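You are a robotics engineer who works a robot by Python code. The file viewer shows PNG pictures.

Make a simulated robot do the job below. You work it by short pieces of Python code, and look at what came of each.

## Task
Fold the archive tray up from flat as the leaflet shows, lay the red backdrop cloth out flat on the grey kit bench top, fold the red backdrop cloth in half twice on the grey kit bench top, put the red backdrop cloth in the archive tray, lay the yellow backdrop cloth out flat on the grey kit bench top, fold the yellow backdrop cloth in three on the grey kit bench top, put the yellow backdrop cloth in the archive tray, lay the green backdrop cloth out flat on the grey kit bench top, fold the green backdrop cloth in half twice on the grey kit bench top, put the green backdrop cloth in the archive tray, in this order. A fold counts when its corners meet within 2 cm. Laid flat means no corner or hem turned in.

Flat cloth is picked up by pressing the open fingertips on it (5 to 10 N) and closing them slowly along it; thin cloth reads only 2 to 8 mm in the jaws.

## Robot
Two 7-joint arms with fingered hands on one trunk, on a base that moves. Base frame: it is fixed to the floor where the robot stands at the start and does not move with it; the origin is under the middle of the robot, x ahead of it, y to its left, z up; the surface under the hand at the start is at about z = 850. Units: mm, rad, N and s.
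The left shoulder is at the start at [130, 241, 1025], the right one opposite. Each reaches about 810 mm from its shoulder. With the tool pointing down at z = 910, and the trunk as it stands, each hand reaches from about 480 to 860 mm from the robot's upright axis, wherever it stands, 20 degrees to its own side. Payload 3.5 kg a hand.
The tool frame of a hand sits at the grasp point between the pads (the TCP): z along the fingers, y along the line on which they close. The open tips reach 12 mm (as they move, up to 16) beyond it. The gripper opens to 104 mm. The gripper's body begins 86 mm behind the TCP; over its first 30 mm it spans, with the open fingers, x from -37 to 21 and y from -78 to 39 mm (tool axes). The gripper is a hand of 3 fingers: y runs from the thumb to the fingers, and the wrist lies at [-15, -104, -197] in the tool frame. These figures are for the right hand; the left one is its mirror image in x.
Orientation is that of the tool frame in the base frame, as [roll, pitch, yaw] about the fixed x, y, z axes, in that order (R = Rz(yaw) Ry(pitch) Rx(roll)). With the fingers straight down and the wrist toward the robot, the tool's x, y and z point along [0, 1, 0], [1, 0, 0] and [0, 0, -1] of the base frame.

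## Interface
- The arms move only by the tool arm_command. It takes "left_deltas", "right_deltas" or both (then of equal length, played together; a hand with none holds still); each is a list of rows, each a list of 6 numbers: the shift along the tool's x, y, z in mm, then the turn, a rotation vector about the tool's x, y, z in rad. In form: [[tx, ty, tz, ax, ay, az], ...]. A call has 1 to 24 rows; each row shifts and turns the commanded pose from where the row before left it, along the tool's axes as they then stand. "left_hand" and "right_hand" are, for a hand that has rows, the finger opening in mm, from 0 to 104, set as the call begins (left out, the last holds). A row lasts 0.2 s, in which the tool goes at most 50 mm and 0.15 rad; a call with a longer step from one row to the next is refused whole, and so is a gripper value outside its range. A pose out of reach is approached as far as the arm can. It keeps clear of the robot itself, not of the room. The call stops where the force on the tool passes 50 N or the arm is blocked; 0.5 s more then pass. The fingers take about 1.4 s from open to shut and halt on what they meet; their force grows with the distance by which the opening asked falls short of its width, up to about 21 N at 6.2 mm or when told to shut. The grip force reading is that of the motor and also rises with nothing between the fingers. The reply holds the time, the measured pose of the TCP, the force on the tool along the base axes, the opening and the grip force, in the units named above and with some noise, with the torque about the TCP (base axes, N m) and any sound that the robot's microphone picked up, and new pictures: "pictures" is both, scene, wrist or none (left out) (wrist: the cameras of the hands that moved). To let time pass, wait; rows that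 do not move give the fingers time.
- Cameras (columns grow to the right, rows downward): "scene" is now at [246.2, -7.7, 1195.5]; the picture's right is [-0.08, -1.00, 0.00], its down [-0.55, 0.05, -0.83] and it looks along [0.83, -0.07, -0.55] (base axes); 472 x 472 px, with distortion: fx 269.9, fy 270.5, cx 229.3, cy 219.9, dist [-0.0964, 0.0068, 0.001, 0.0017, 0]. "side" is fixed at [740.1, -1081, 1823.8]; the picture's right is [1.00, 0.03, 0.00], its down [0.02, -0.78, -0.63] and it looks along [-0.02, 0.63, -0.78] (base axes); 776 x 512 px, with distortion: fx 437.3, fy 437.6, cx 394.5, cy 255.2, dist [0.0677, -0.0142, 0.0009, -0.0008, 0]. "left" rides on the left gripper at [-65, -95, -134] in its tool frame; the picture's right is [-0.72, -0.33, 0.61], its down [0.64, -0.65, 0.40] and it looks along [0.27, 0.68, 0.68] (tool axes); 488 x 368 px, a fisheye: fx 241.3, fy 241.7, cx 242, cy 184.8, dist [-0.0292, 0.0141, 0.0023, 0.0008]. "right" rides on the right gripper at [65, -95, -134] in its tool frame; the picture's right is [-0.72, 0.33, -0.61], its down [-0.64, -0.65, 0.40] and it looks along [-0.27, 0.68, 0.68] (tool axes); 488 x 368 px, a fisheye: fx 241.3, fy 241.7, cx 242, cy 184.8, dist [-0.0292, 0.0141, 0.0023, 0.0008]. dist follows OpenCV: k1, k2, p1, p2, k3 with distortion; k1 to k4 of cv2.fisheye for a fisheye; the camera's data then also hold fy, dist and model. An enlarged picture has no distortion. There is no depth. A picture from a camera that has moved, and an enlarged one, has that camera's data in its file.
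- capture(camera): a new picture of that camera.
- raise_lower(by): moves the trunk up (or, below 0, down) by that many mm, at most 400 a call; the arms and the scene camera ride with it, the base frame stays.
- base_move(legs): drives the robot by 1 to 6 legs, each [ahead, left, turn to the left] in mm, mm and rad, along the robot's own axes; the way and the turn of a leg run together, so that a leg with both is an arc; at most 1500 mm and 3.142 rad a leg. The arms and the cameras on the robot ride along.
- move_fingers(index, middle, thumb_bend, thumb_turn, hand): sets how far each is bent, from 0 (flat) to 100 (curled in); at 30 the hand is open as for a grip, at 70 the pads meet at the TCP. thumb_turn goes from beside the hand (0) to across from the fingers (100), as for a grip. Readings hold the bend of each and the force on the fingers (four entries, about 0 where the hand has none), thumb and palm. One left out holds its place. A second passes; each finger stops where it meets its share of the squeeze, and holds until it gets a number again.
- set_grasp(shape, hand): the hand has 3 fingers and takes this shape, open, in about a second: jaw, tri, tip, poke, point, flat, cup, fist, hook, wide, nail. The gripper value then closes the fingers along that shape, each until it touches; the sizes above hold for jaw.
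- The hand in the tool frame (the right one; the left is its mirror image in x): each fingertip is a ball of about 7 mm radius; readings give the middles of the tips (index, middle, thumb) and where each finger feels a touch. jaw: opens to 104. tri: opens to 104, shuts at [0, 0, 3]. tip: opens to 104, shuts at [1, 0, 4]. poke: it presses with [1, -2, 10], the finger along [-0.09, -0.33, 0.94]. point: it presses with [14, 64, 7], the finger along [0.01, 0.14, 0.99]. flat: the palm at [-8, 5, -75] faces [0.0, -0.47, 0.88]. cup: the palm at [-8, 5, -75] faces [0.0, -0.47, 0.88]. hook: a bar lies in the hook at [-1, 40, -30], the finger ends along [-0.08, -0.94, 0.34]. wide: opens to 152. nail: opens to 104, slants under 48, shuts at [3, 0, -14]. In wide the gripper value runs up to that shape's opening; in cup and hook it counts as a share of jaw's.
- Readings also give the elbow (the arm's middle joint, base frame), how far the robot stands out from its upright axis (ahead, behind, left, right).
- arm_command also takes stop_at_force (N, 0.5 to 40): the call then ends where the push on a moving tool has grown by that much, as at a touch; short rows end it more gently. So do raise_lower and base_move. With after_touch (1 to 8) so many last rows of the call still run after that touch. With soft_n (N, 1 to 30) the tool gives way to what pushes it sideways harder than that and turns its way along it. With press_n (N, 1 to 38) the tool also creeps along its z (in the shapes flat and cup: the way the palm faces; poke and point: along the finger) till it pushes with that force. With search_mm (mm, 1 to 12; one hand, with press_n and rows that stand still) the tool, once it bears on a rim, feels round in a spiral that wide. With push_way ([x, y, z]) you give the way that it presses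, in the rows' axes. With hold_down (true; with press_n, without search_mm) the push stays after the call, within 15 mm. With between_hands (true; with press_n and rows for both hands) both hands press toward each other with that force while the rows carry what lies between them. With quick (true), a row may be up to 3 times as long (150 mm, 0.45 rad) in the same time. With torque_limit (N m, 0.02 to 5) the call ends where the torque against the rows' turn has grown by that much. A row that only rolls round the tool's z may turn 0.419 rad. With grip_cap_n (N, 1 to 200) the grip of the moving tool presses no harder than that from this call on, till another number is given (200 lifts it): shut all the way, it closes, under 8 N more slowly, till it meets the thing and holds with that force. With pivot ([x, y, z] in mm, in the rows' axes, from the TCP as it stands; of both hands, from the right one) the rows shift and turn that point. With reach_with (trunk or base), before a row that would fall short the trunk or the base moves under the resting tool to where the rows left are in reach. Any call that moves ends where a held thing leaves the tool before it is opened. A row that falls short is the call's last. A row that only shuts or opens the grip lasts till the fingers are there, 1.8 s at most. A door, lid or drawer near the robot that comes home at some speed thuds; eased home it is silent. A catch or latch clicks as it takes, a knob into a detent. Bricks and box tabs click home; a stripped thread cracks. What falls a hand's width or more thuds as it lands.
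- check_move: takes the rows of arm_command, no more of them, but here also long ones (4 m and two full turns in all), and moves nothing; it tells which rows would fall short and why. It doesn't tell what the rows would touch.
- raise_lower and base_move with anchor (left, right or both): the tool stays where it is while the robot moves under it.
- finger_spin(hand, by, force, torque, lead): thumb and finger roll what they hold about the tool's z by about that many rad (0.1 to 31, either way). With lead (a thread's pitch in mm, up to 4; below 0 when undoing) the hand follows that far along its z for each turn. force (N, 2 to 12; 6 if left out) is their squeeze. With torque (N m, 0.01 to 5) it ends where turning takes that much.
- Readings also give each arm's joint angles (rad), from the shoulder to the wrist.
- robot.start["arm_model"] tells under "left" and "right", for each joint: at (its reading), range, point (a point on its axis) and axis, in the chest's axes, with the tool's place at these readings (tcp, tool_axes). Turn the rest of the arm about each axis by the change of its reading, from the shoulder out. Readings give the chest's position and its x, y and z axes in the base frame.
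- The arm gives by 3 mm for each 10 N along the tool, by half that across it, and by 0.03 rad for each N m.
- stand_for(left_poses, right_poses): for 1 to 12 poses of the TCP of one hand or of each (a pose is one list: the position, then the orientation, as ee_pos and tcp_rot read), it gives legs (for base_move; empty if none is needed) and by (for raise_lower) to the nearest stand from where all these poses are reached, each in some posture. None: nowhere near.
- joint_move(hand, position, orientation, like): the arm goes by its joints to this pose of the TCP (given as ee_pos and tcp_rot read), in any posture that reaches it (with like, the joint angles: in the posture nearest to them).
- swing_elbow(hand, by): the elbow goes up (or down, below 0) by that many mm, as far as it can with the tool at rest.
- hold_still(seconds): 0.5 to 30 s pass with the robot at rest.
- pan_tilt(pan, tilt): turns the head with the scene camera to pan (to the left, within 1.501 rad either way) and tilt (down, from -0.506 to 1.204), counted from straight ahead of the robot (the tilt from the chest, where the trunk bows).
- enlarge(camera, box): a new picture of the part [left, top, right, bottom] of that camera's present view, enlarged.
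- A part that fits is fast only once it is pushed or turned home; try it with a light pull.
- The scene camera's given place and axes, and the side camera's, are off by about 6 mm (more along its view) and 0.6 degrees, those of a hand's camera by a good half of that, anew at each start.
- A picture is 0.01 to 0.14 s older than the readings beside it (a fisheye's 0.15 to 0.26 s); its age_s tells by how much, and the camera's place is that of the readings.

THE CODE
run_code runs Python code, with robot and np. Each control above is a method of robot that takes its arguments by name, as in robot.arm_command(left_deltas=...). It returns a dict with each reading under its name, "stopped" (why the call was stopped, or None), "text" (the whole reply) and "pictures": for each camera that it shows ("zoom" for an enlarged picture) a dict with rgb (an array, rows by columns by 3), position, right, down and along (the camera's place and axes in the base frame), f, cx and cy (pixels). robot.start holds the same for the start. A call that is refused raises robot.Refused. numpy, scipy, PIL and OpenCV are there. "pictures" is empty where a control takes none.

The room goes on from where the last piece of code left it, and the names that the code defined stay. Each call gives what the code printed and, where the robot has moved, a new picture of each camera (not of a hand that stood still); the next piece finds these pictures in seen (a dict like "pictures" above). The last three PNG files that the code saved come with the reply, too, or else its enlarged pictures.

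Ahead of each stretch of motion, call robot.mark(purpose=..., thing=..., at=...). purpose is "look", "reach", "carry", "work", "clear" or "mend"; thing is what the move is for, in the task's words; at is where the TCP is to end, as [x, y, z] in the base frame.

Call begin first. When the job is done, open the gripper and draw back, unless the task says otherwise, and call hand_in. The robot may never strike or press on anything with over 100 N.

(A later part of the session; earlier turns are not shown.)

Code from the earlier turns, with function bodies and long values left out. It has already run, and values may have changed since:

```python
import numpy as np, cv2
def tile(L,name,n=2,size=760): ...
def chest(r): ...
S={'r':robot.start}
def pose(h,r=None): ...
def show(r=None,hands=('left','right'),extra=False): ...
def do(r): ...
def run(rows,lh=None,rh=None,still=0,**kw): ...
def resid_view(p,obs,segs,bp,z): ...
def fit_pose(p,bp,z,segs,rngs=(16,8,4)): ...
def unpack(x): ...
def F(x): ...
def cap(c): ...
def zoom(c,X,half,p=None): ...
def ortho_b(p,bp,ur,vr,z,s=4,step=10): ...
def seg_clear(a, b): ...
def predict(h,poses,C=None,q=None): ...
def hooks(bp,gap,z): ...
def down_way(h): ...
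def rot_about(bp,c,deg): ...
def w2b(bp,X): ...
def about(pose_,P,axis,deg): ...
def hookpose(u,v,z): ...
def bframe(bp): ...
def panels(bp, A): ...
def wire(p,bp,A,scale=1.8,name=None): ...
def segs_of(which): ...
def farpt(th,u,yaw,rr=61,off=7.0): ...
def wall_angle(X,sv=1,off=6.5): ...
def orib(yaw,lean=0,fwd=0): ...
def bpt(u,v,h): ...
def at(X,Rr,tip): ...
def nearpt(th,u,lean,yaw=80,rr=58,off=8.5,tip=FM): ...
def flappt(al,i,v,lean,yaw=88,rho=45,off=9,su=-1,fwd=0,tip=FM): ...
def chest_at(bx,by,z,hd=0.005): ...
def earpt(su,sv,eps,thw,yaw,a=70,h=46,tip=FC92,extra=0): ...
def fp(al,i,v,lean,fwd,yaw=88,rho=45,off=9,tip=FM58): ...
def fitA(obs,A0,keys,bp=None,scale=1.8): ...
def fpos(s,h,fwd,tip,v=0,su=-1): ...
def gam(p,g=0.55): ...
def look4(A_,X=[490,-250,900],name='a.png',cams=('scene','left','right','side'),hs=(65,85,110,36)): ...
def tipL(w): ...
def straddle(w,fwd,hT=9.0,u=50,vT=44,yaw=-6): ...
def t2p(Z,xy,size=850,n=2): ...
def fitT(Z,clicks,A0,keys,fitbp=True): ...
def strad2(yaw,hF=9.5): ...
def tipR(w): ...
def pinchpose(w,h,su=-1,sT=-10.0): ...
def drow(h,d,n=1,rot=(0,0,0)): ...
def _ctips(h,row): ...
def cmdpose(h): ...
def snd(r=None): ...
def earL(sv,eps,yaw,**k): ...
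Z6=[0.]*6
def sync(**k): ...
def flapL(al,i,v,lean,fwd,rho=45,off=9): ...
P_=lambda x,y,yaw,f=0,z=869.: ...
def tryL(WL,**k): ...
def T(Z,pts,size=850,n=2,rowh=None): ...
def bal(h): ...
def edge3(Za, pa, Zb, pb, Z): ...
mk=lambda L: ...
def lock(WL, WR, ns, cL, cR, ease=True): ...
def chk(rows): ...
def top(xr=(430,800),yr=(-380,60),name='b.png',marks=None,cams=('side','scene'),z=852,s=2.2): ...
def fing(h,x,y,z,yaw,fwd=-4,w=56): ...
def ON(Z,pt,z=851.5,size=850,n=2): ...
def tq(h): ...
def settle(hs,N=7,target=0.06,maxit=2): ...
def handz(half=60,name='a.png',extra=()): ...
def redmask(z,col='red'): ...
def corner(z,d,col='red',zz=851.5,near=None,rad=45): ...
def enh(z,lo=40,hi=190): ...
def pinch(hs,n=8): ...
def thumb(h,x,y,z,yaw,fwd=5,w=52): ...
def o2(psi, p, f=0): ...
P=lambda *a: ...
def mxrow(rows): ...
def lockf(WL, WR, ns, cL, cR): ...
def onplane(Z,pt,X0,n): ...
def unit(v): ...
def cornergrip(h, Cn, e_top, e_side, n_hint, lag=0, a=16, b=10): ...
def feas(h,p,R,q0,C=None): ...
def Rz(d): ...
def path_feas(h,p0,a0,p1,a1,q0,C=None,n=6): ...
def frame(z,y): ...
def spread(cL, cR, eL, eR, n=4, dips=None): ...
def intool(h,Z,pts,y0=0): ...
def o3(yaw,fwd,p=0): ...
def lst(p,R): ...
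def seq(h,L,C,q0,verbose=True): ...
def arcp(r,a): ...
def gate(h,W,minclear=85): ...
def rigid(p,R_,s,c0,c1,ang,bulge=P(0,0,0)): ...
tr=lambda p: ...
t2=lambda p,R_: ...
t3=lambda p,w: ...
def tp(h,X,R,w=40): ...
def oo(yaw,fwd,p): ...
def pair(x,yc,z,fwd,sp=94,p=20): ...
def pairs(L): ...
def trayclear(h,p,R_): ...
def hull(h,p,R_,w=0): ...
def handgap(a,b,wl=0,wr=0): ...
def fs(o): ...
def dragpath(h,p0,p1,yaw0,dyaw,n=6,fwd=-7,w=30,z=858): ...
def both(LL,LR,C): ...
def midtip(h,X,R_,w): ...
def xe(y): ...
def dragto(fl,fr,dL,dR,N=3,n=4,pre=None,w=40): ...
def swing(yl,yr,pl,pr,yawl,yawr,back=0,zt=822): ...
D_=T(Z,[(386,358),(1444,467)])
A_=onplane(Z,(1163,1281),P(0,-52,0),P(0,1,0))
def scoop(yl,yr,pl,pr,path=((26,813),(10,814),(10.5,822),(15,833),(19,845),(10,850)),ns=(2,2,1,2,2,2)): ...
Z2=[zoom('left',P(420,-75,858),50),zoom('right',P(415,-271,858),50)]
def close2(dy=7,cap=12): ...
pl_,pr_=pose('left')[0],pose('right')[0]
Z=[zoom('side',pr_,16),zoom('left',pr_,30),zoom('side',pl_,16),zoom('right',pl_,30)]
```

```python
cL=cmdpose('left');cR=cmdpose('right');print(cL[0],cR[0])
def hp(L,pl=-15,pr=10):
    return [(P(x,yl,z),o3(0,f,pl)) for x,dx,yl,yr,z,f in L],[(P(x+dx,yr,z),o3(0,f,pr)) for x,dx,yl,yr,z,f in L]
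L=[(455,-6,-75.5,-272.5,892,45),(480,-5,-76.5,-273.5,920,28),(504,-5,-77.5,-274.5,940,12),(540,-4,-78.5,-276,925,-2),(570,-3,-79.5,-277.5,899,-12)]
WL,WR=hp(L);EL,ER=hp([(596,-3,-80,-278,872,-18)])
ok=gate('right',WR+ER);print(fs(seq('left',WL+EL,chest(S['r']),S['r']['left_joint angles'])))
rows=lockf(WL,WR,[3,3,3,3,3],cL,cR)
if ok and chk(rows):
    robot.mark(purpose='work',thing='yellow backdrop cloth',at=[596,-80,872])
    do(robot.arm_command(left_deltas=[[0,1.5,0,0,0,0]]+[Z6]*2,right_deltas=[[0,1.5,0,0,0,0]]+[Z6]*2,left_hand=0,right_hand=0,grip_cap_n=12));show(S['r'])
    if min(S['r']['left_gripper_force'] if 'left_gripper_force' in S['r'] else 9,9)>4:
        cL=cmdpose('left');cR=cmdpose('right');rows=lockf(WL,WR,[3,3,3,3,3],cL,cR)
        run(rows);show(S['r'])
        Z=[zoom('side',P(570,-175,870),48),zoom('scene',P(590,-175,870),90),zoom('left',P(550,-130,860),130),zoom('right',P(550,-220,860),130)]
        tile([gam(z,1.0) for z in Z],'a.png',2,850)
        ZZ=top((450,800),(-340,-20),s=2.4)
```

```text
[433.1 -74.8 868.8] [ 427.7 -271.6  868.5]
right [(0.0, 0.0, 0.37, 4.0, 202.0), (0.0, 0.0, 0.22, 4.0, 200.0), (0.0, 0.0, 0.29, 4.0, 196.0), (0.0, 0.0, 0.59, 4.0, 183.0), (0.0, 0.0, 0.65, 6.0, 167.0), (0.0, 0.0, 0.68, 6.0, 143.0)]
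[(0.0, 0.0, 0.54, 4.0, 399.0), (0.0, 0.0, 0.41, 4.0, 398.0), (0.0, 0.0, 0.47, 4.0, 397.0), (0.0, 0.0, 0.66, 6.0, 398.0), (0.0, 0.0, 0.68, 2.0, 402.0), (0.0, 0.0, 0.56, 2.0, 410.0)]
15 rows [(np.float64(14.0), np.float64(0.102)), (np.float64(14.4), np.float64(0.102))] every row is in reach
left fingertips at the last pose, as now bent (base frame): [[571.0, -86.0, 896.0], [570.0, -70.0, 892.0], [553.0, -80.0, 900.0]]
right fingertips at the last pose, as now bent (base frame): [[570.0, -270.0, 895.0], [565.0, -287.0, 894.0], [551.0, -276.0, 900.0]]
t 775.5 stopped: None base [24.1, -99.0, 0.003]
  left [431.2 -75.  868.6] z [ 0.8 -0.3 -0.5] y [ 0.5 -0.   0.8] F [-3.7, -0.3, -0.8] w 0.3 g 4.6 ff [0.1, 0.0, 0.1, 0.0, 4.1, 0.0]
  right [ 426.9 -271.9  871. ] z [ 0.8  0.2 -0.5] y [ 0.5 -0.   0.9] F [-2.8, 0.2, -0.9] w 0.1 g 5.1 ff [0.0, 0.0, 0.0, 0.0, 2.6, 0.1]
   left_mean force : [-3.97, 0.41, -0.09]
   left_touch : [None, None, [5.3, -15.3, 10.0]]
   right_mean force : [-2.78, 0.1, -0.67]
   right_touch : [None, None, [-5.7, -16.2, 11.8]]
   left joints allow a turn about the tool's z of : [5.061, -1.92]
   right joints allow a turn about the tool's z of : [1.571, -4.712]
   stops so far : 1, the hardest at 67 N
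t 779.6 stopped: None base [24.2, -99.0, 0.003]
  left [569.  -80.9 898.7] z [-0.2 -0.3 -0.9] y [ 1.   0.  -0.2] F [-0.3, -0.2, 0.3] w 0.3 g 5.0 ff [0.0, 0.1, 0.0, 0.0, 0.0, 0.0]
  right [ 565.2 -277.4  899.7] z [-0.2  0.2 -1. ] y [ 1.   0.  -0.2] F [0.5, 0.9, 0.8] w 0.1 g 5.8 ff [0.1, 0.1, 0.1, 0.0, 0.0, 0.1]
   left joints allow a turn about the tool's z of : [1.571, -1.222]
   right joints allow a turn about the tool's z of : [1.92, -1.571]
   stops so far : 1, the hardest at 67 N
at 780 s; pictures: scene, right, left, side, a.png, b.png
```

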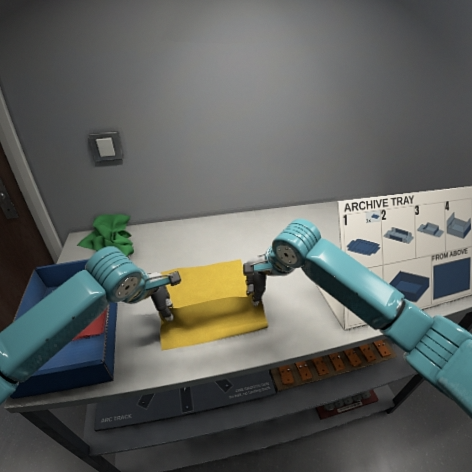

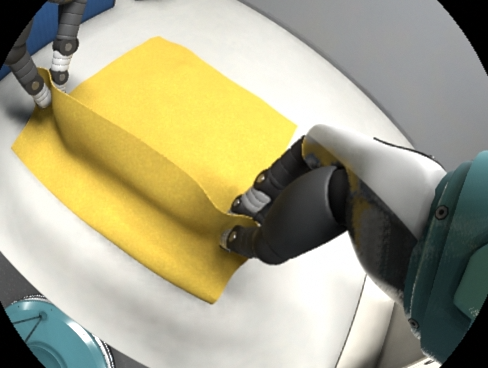

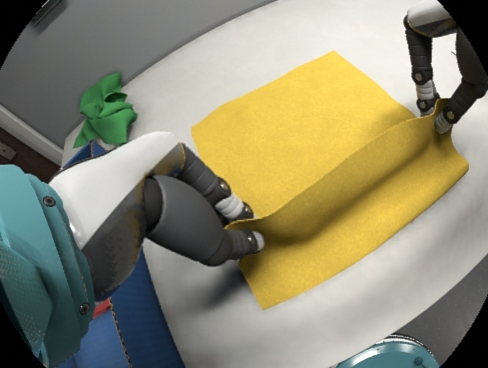

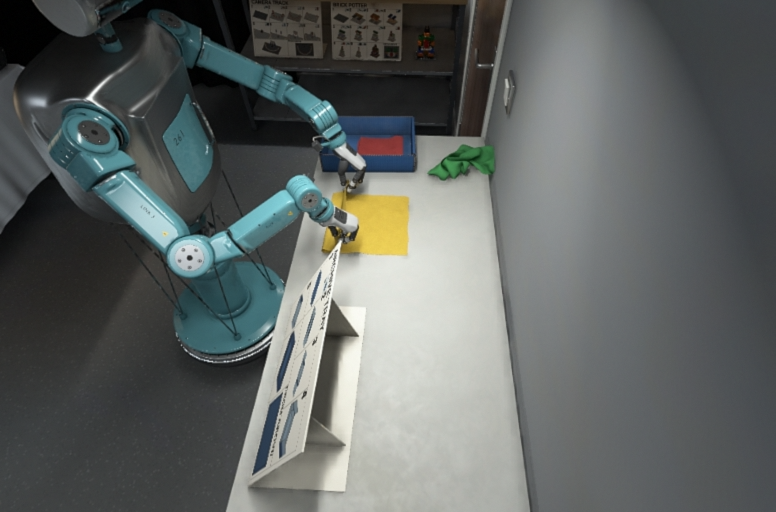

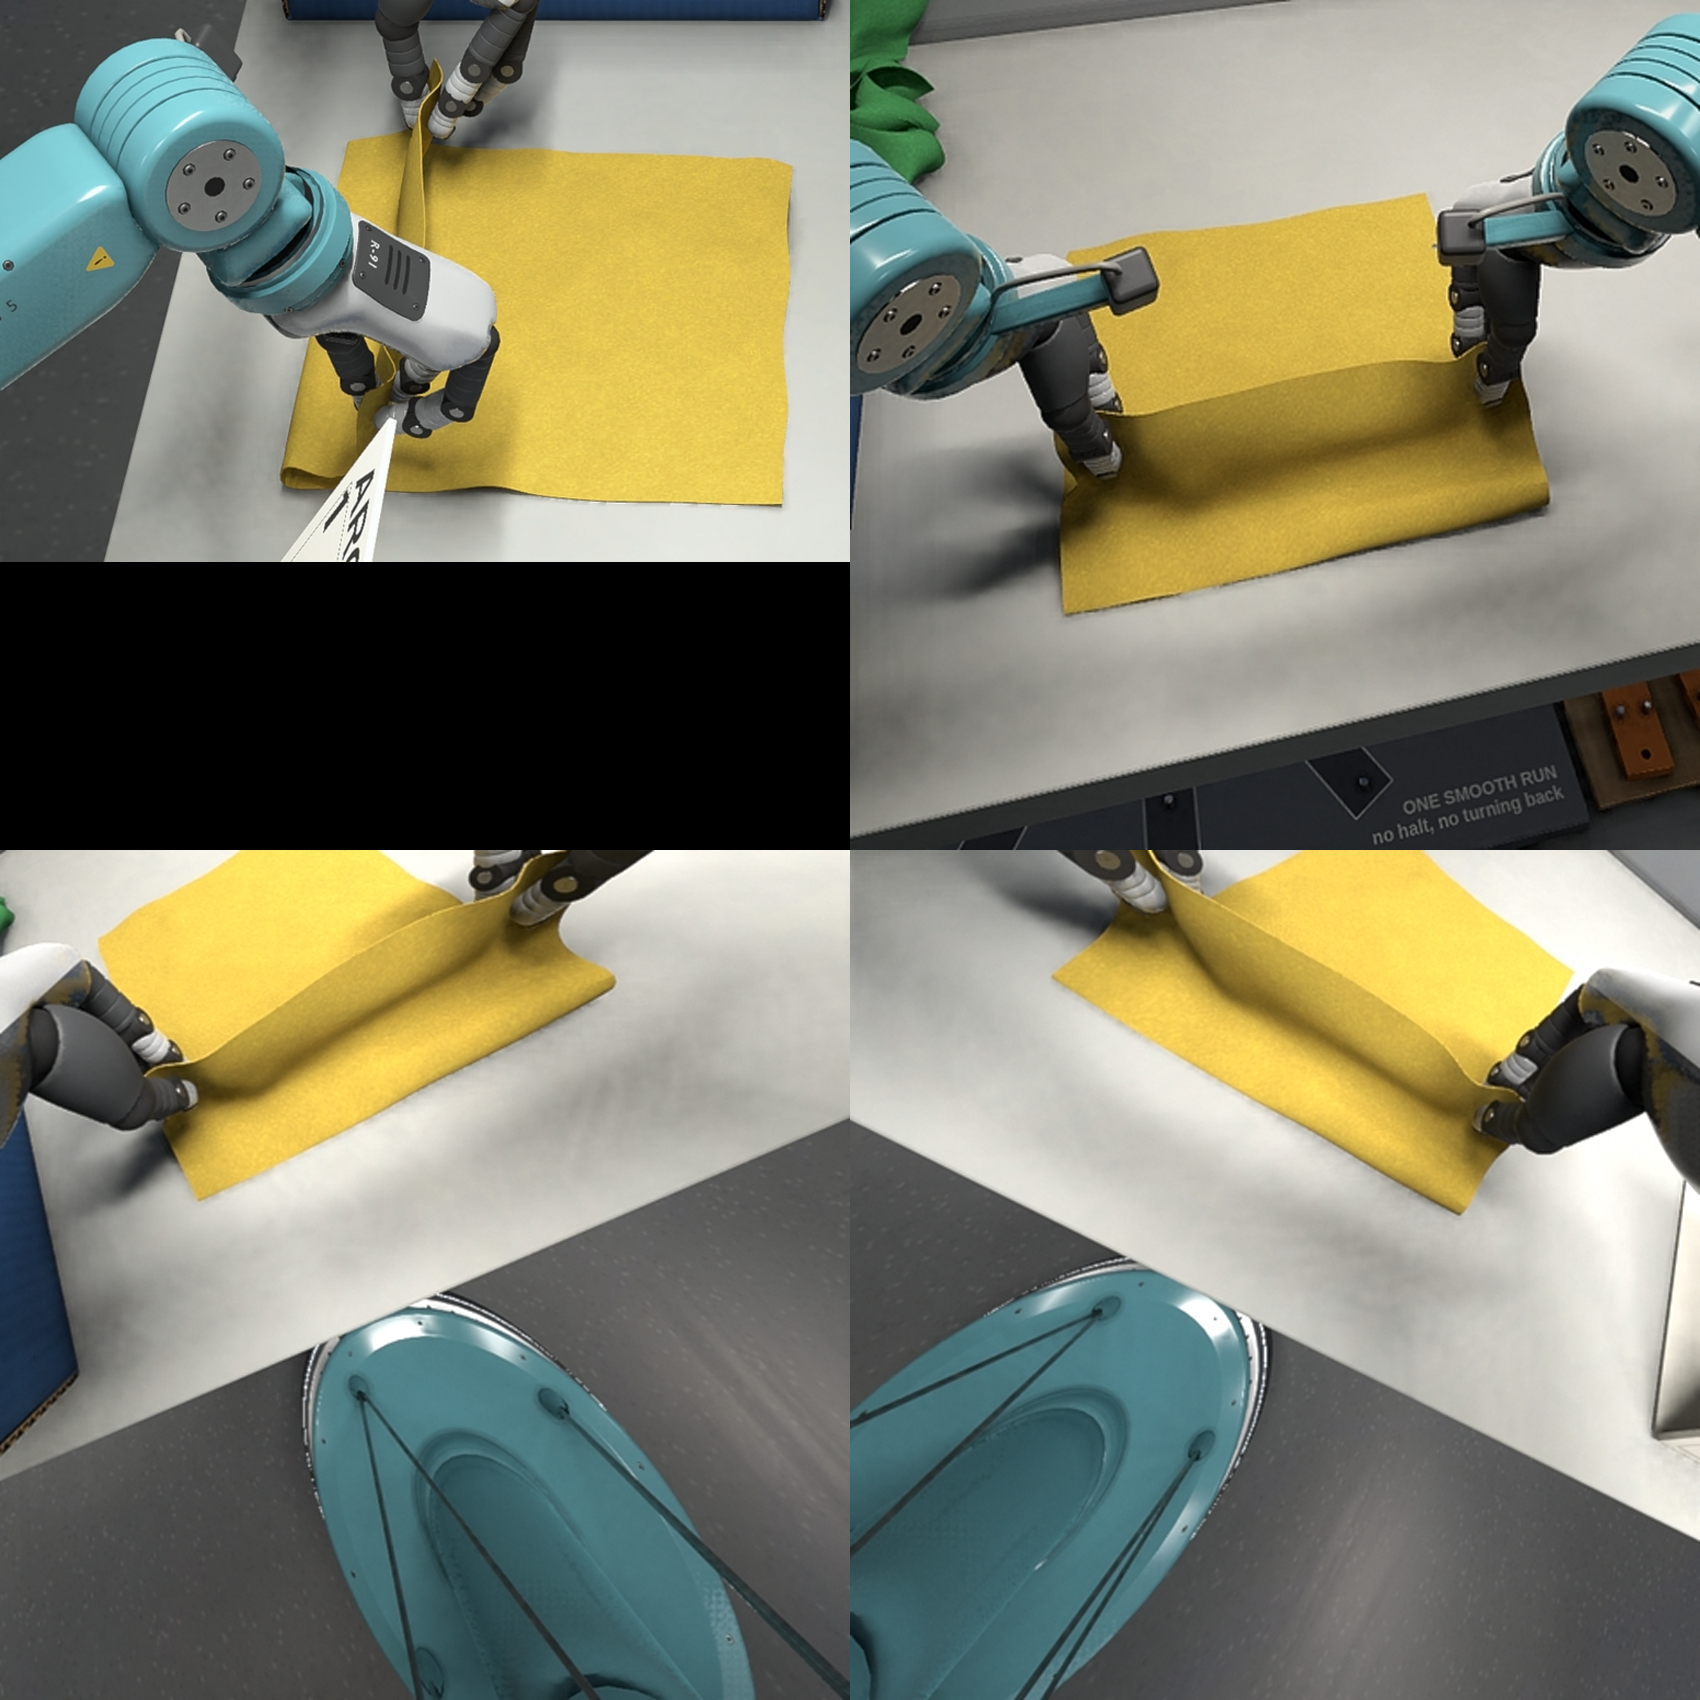

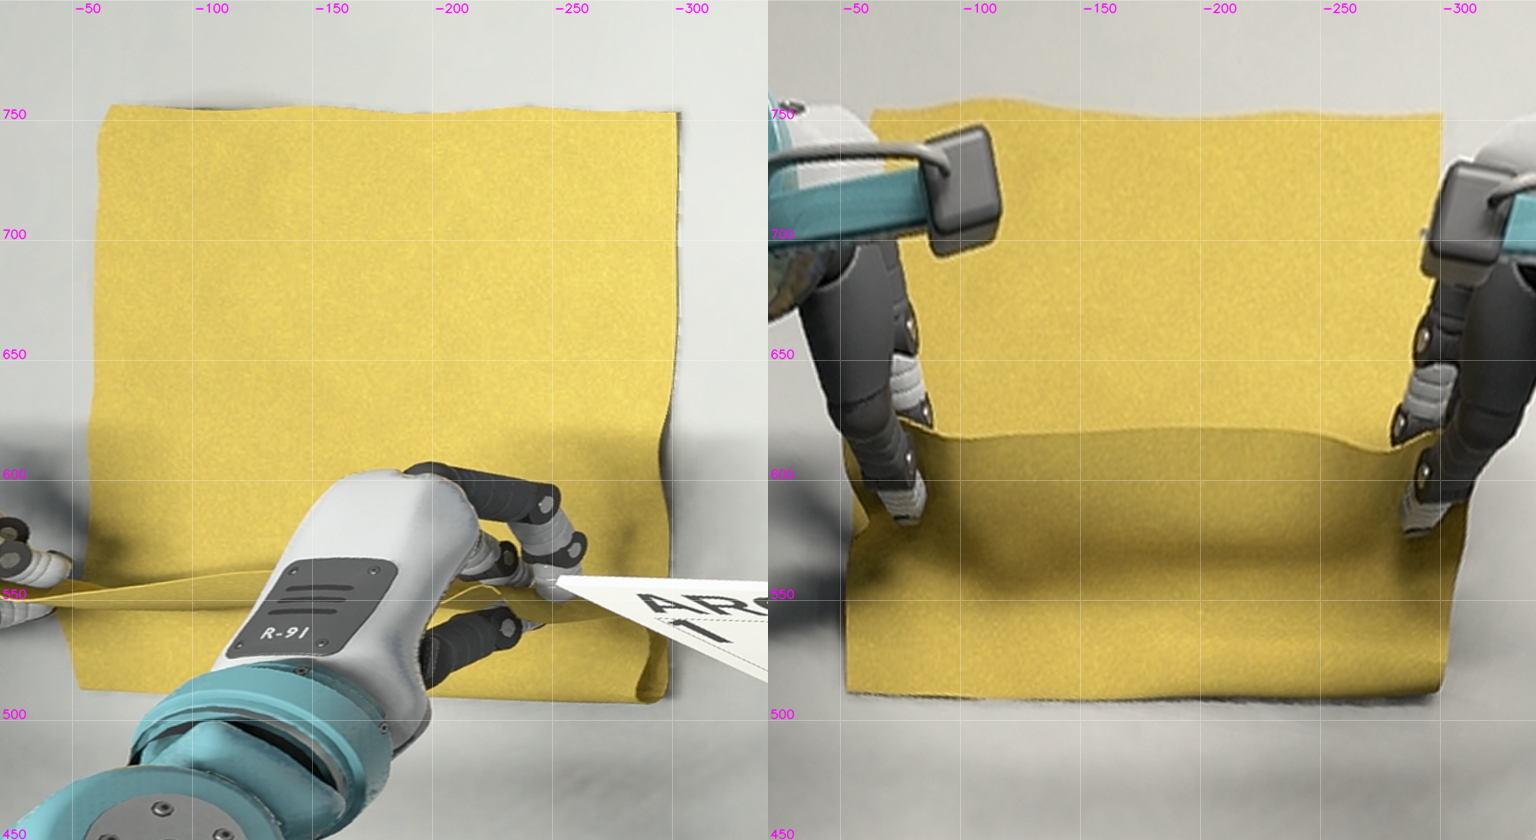

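```python
Z=[zoom('side',P(550,-62,885),20),zoom('right',P(550,-60,885),32),zoom('scene',P(550,-62,885),30),zoom('left',P(545,-62,885),70)]
tile([gam(z,0.8) for z in Z],'a.png',2,850)
Z2=[zoom('side',P(545,-292,885),20),zoom('left',P(545,-295,885),32),zoom('scene',P(545,-295,885),30),zoom('right',P(545,-290,885),70)]
tile([gam(z,0.8) for z in Z2],'b.png',2,850)
```

```text
at 780 s; pictures: a.png, b.png
```

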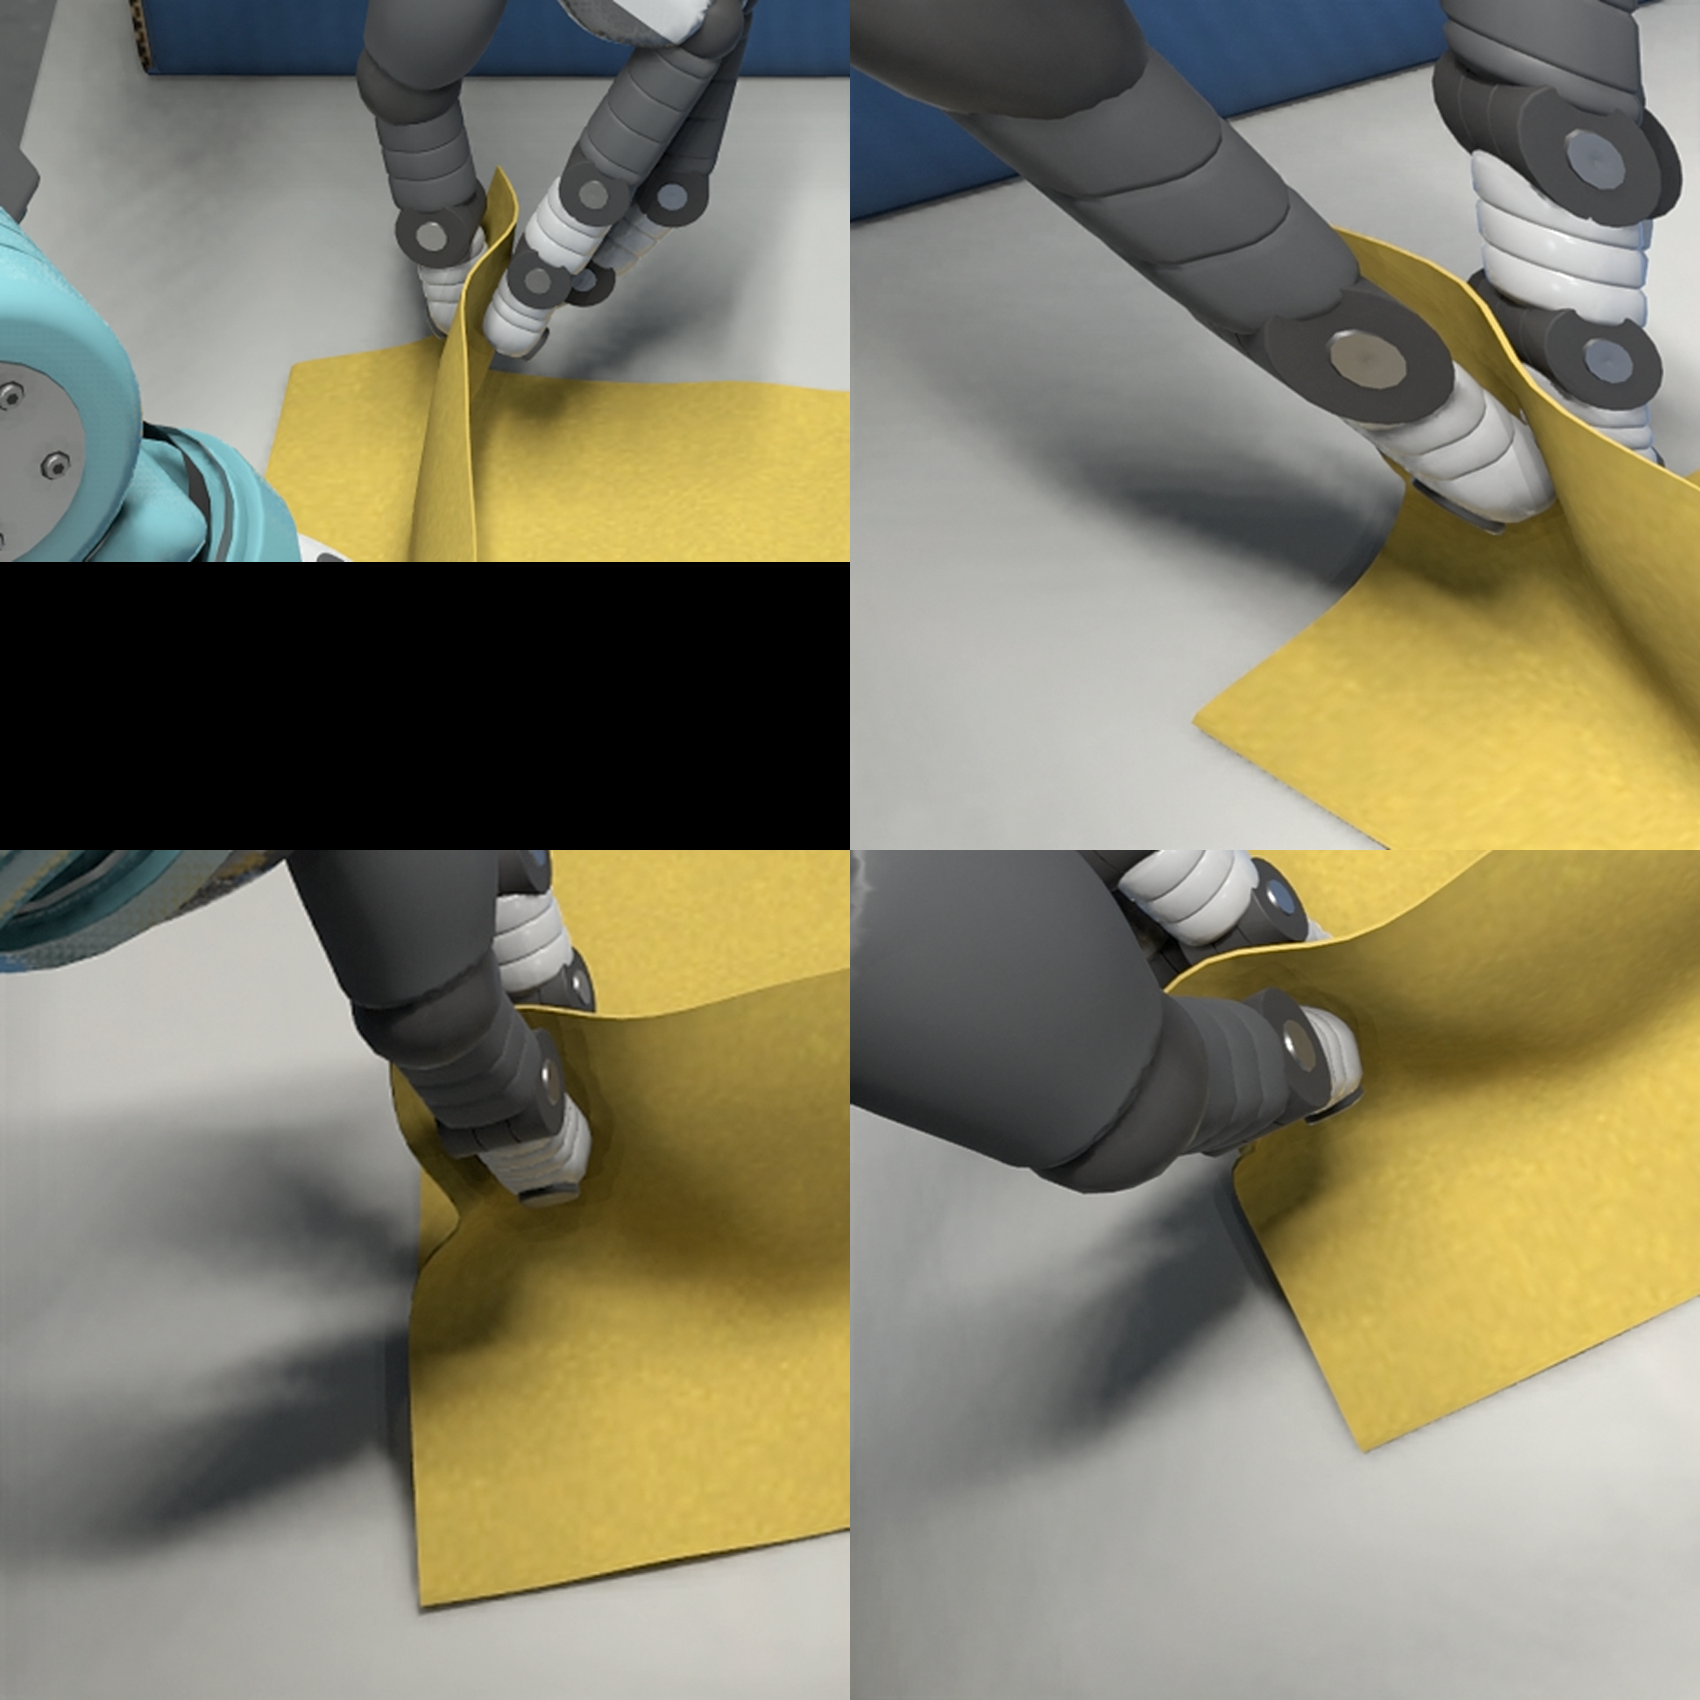

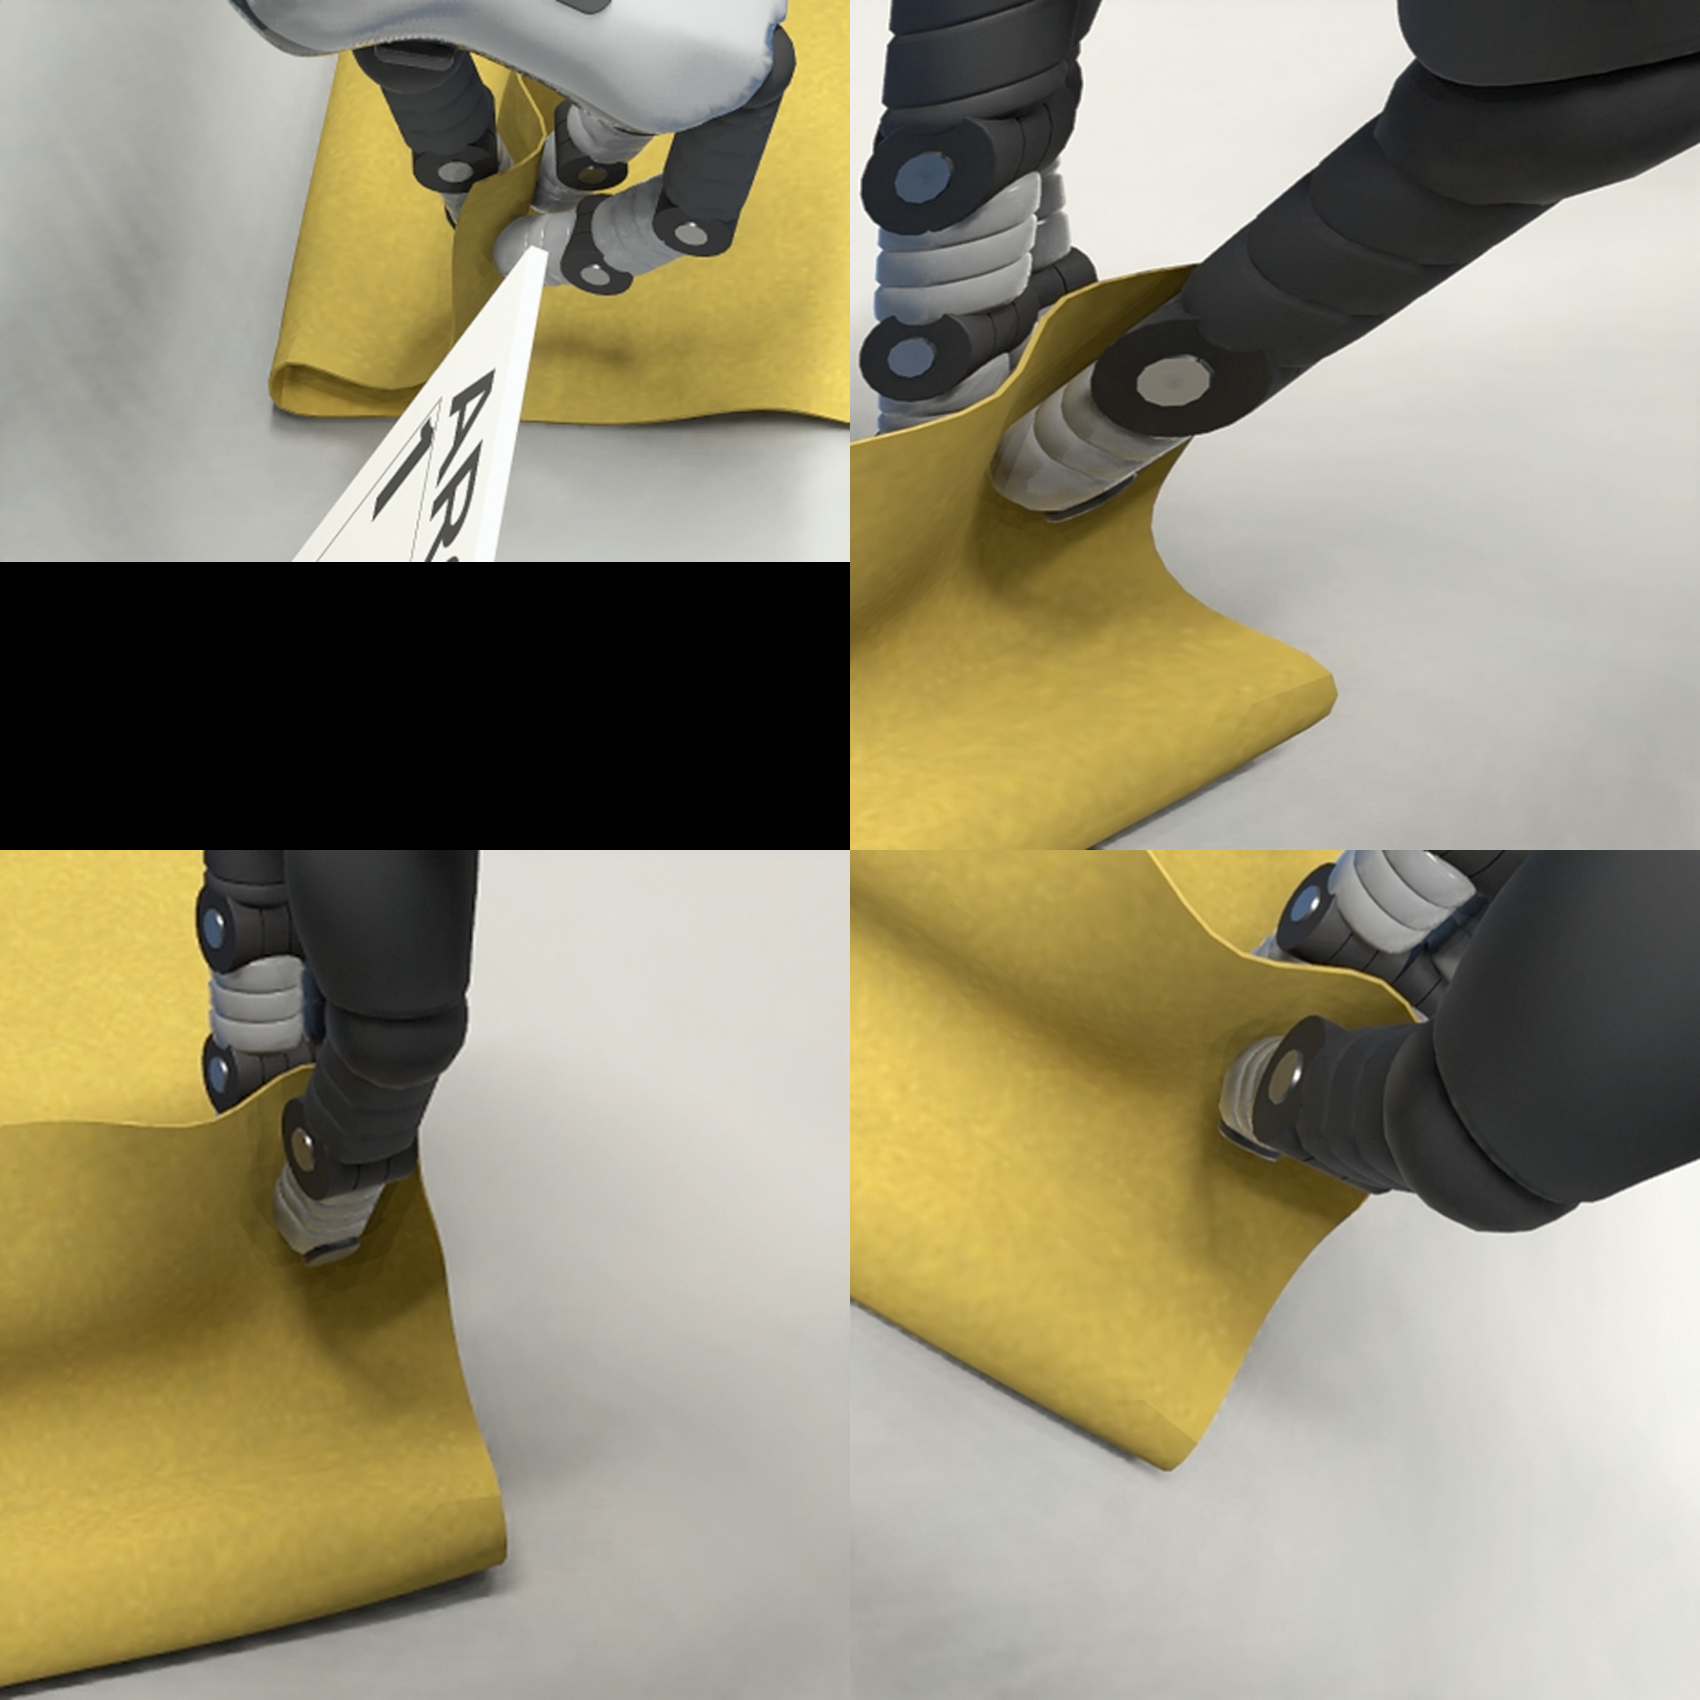

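```python
fL=T(Z,[(293,366),(1193,720),(420,1607),(1365,1450)])
intool('left',Z,[(1340,228),(1470,283),(1530,385)])
intool('left',Z,[(1165,992),(1215,955),(1350,937)])
intool('right',Z2,[(1200,263),(1065,294),(1000,392)])
intool('right',Z2,[(1420,1020),(1370,977),(1245,952)])
pl_,Rl_=pose('left')
X=onplane(Z,(499,167),P(0,-57,0),P(0,1,0));print(X,Rl_.T@(X-pl_))
for pt in [(272,375),(275,400),(290,413),(285,362),(330,375),(380,390),(420,383)]: print(np.round(onplane(Z2,pt,P(0,-296,0),P(0,1,0)),1))
```

```text
[512.9 -52.2 850.3] [0.1 1.4 0.5 1.4] [[513.2, -52.8], [514.3, -52.8], [512.3, -52.8], [511.6, -51.8]]
left (1340, 228) [ 16.3   0.  -21.2]
left (1470, 283) [ -4.6  -0.  -21.2]
left (1530, 385) [-5.5  0.  -8.3]
left (1165, 992) [  8.2   0.  -18.9]
left (1215, 955) [ -1.1   0.  -18. ]
left (1350, 937) [-14.2   0.   -0.8]
right (1200, 263) [-25.7   0.  -10.1]
right (1065, 294) [  1.7  -0.  -16. ]
right (1000, 392) [ 3.5  0.  -1.7]
right (1420, 1020) [ -6.   -0.  -17.2]
right (1370, 977) [  3.7   0.  -17.5]
right (1245, 952) [16.3 -0.  -4.6]
[566.6 -57.  916.1] [ 18.8  -5.8 -22.2]
[ 509.8 -296.   861.9]
[ 509.3 -296.   853.9]
[ 511.9 -296.   849.7]
[ 513.  -296.   866.2]
[ 521.7 -296.   862.3]
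[ 531.3 -296.   857.8]
[ 539.8 -296.   860.3]
at 780 s; pictures: none, as the robot has not moved
```

```python
cL=cmdpose('left');cR=cmdpose('right')
WL,WR=hp([(585,-1,-80,-278,898,-15),(600,-1,-80,-278.5,893,-17)])
rows=lockf(WL,WR,[2,3],cL,cR)
if chk(rows) and gate('right',WR):
    run(rows);show(S['r'])
    Z=[zoom('side',P(570,-175,870),48),zoom('side',P(545,-292,865),14),zoom('left',P(550,-130,860),130),zoom('right',P(550,-220,860),130)]
    tile([gam(z,1.0) for z in Z],'a.png',2,850)
    ZZ=top((450,800),(-340,-20),s=2.4)
```

```text
5 rows [(np.float64(7.9), np.float64(0.03)), (np.float64(9.6), np.float64(0.03))] every row is in reach
left fingertips at the last pose, as now bent (base frame): [[600.0, -86.0, 892.0], [597.0, -71.0, 887.0], [589.0, -81.0, 893.0]]
right fingertips at the last pose, as now bent (base frame): [[599.0, -271.0, 890.0], [596.0, -288.0, 889.0], [587.0, -277.0, 894.0]]
right [(0.0, 0.0, 0.58, 6.0, 157.0), (0.0, 0.0, 0.59, 6.0, 148.0)]
t 781.1 stopped: None base [24.1, -99.0, 0.003]
  left [601.1 -79.3 891.4] z [-0.3 -0.3 -0.9] y [ 1.  -0.  -0.3] F [-0.1, 0.3, 0.7] w 0.3 g 4.9 ff [0.1, 0.0, 0.1, 0.1, 0.0, 0.1]
  right [ 598.9 -277.   894.5] z [-0.3  0.2 -0.9] y [ 1.   0.  -0.3] F [0.5, 0.1, 0.2] w 0.1 g 5.8 ff [0.1, 0.0, 0.0, 0.0, 0.0, 0.0]
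   left joints allow a turn about the tool's z of : [1.047, -0.873]
   right joints allow a turn about the tool's z of : [1.396, -1.222]
   stops so far : 1, the hardest at 67 N
at 782 s; pictures: scene, right, left, side, a.png, b.png
```

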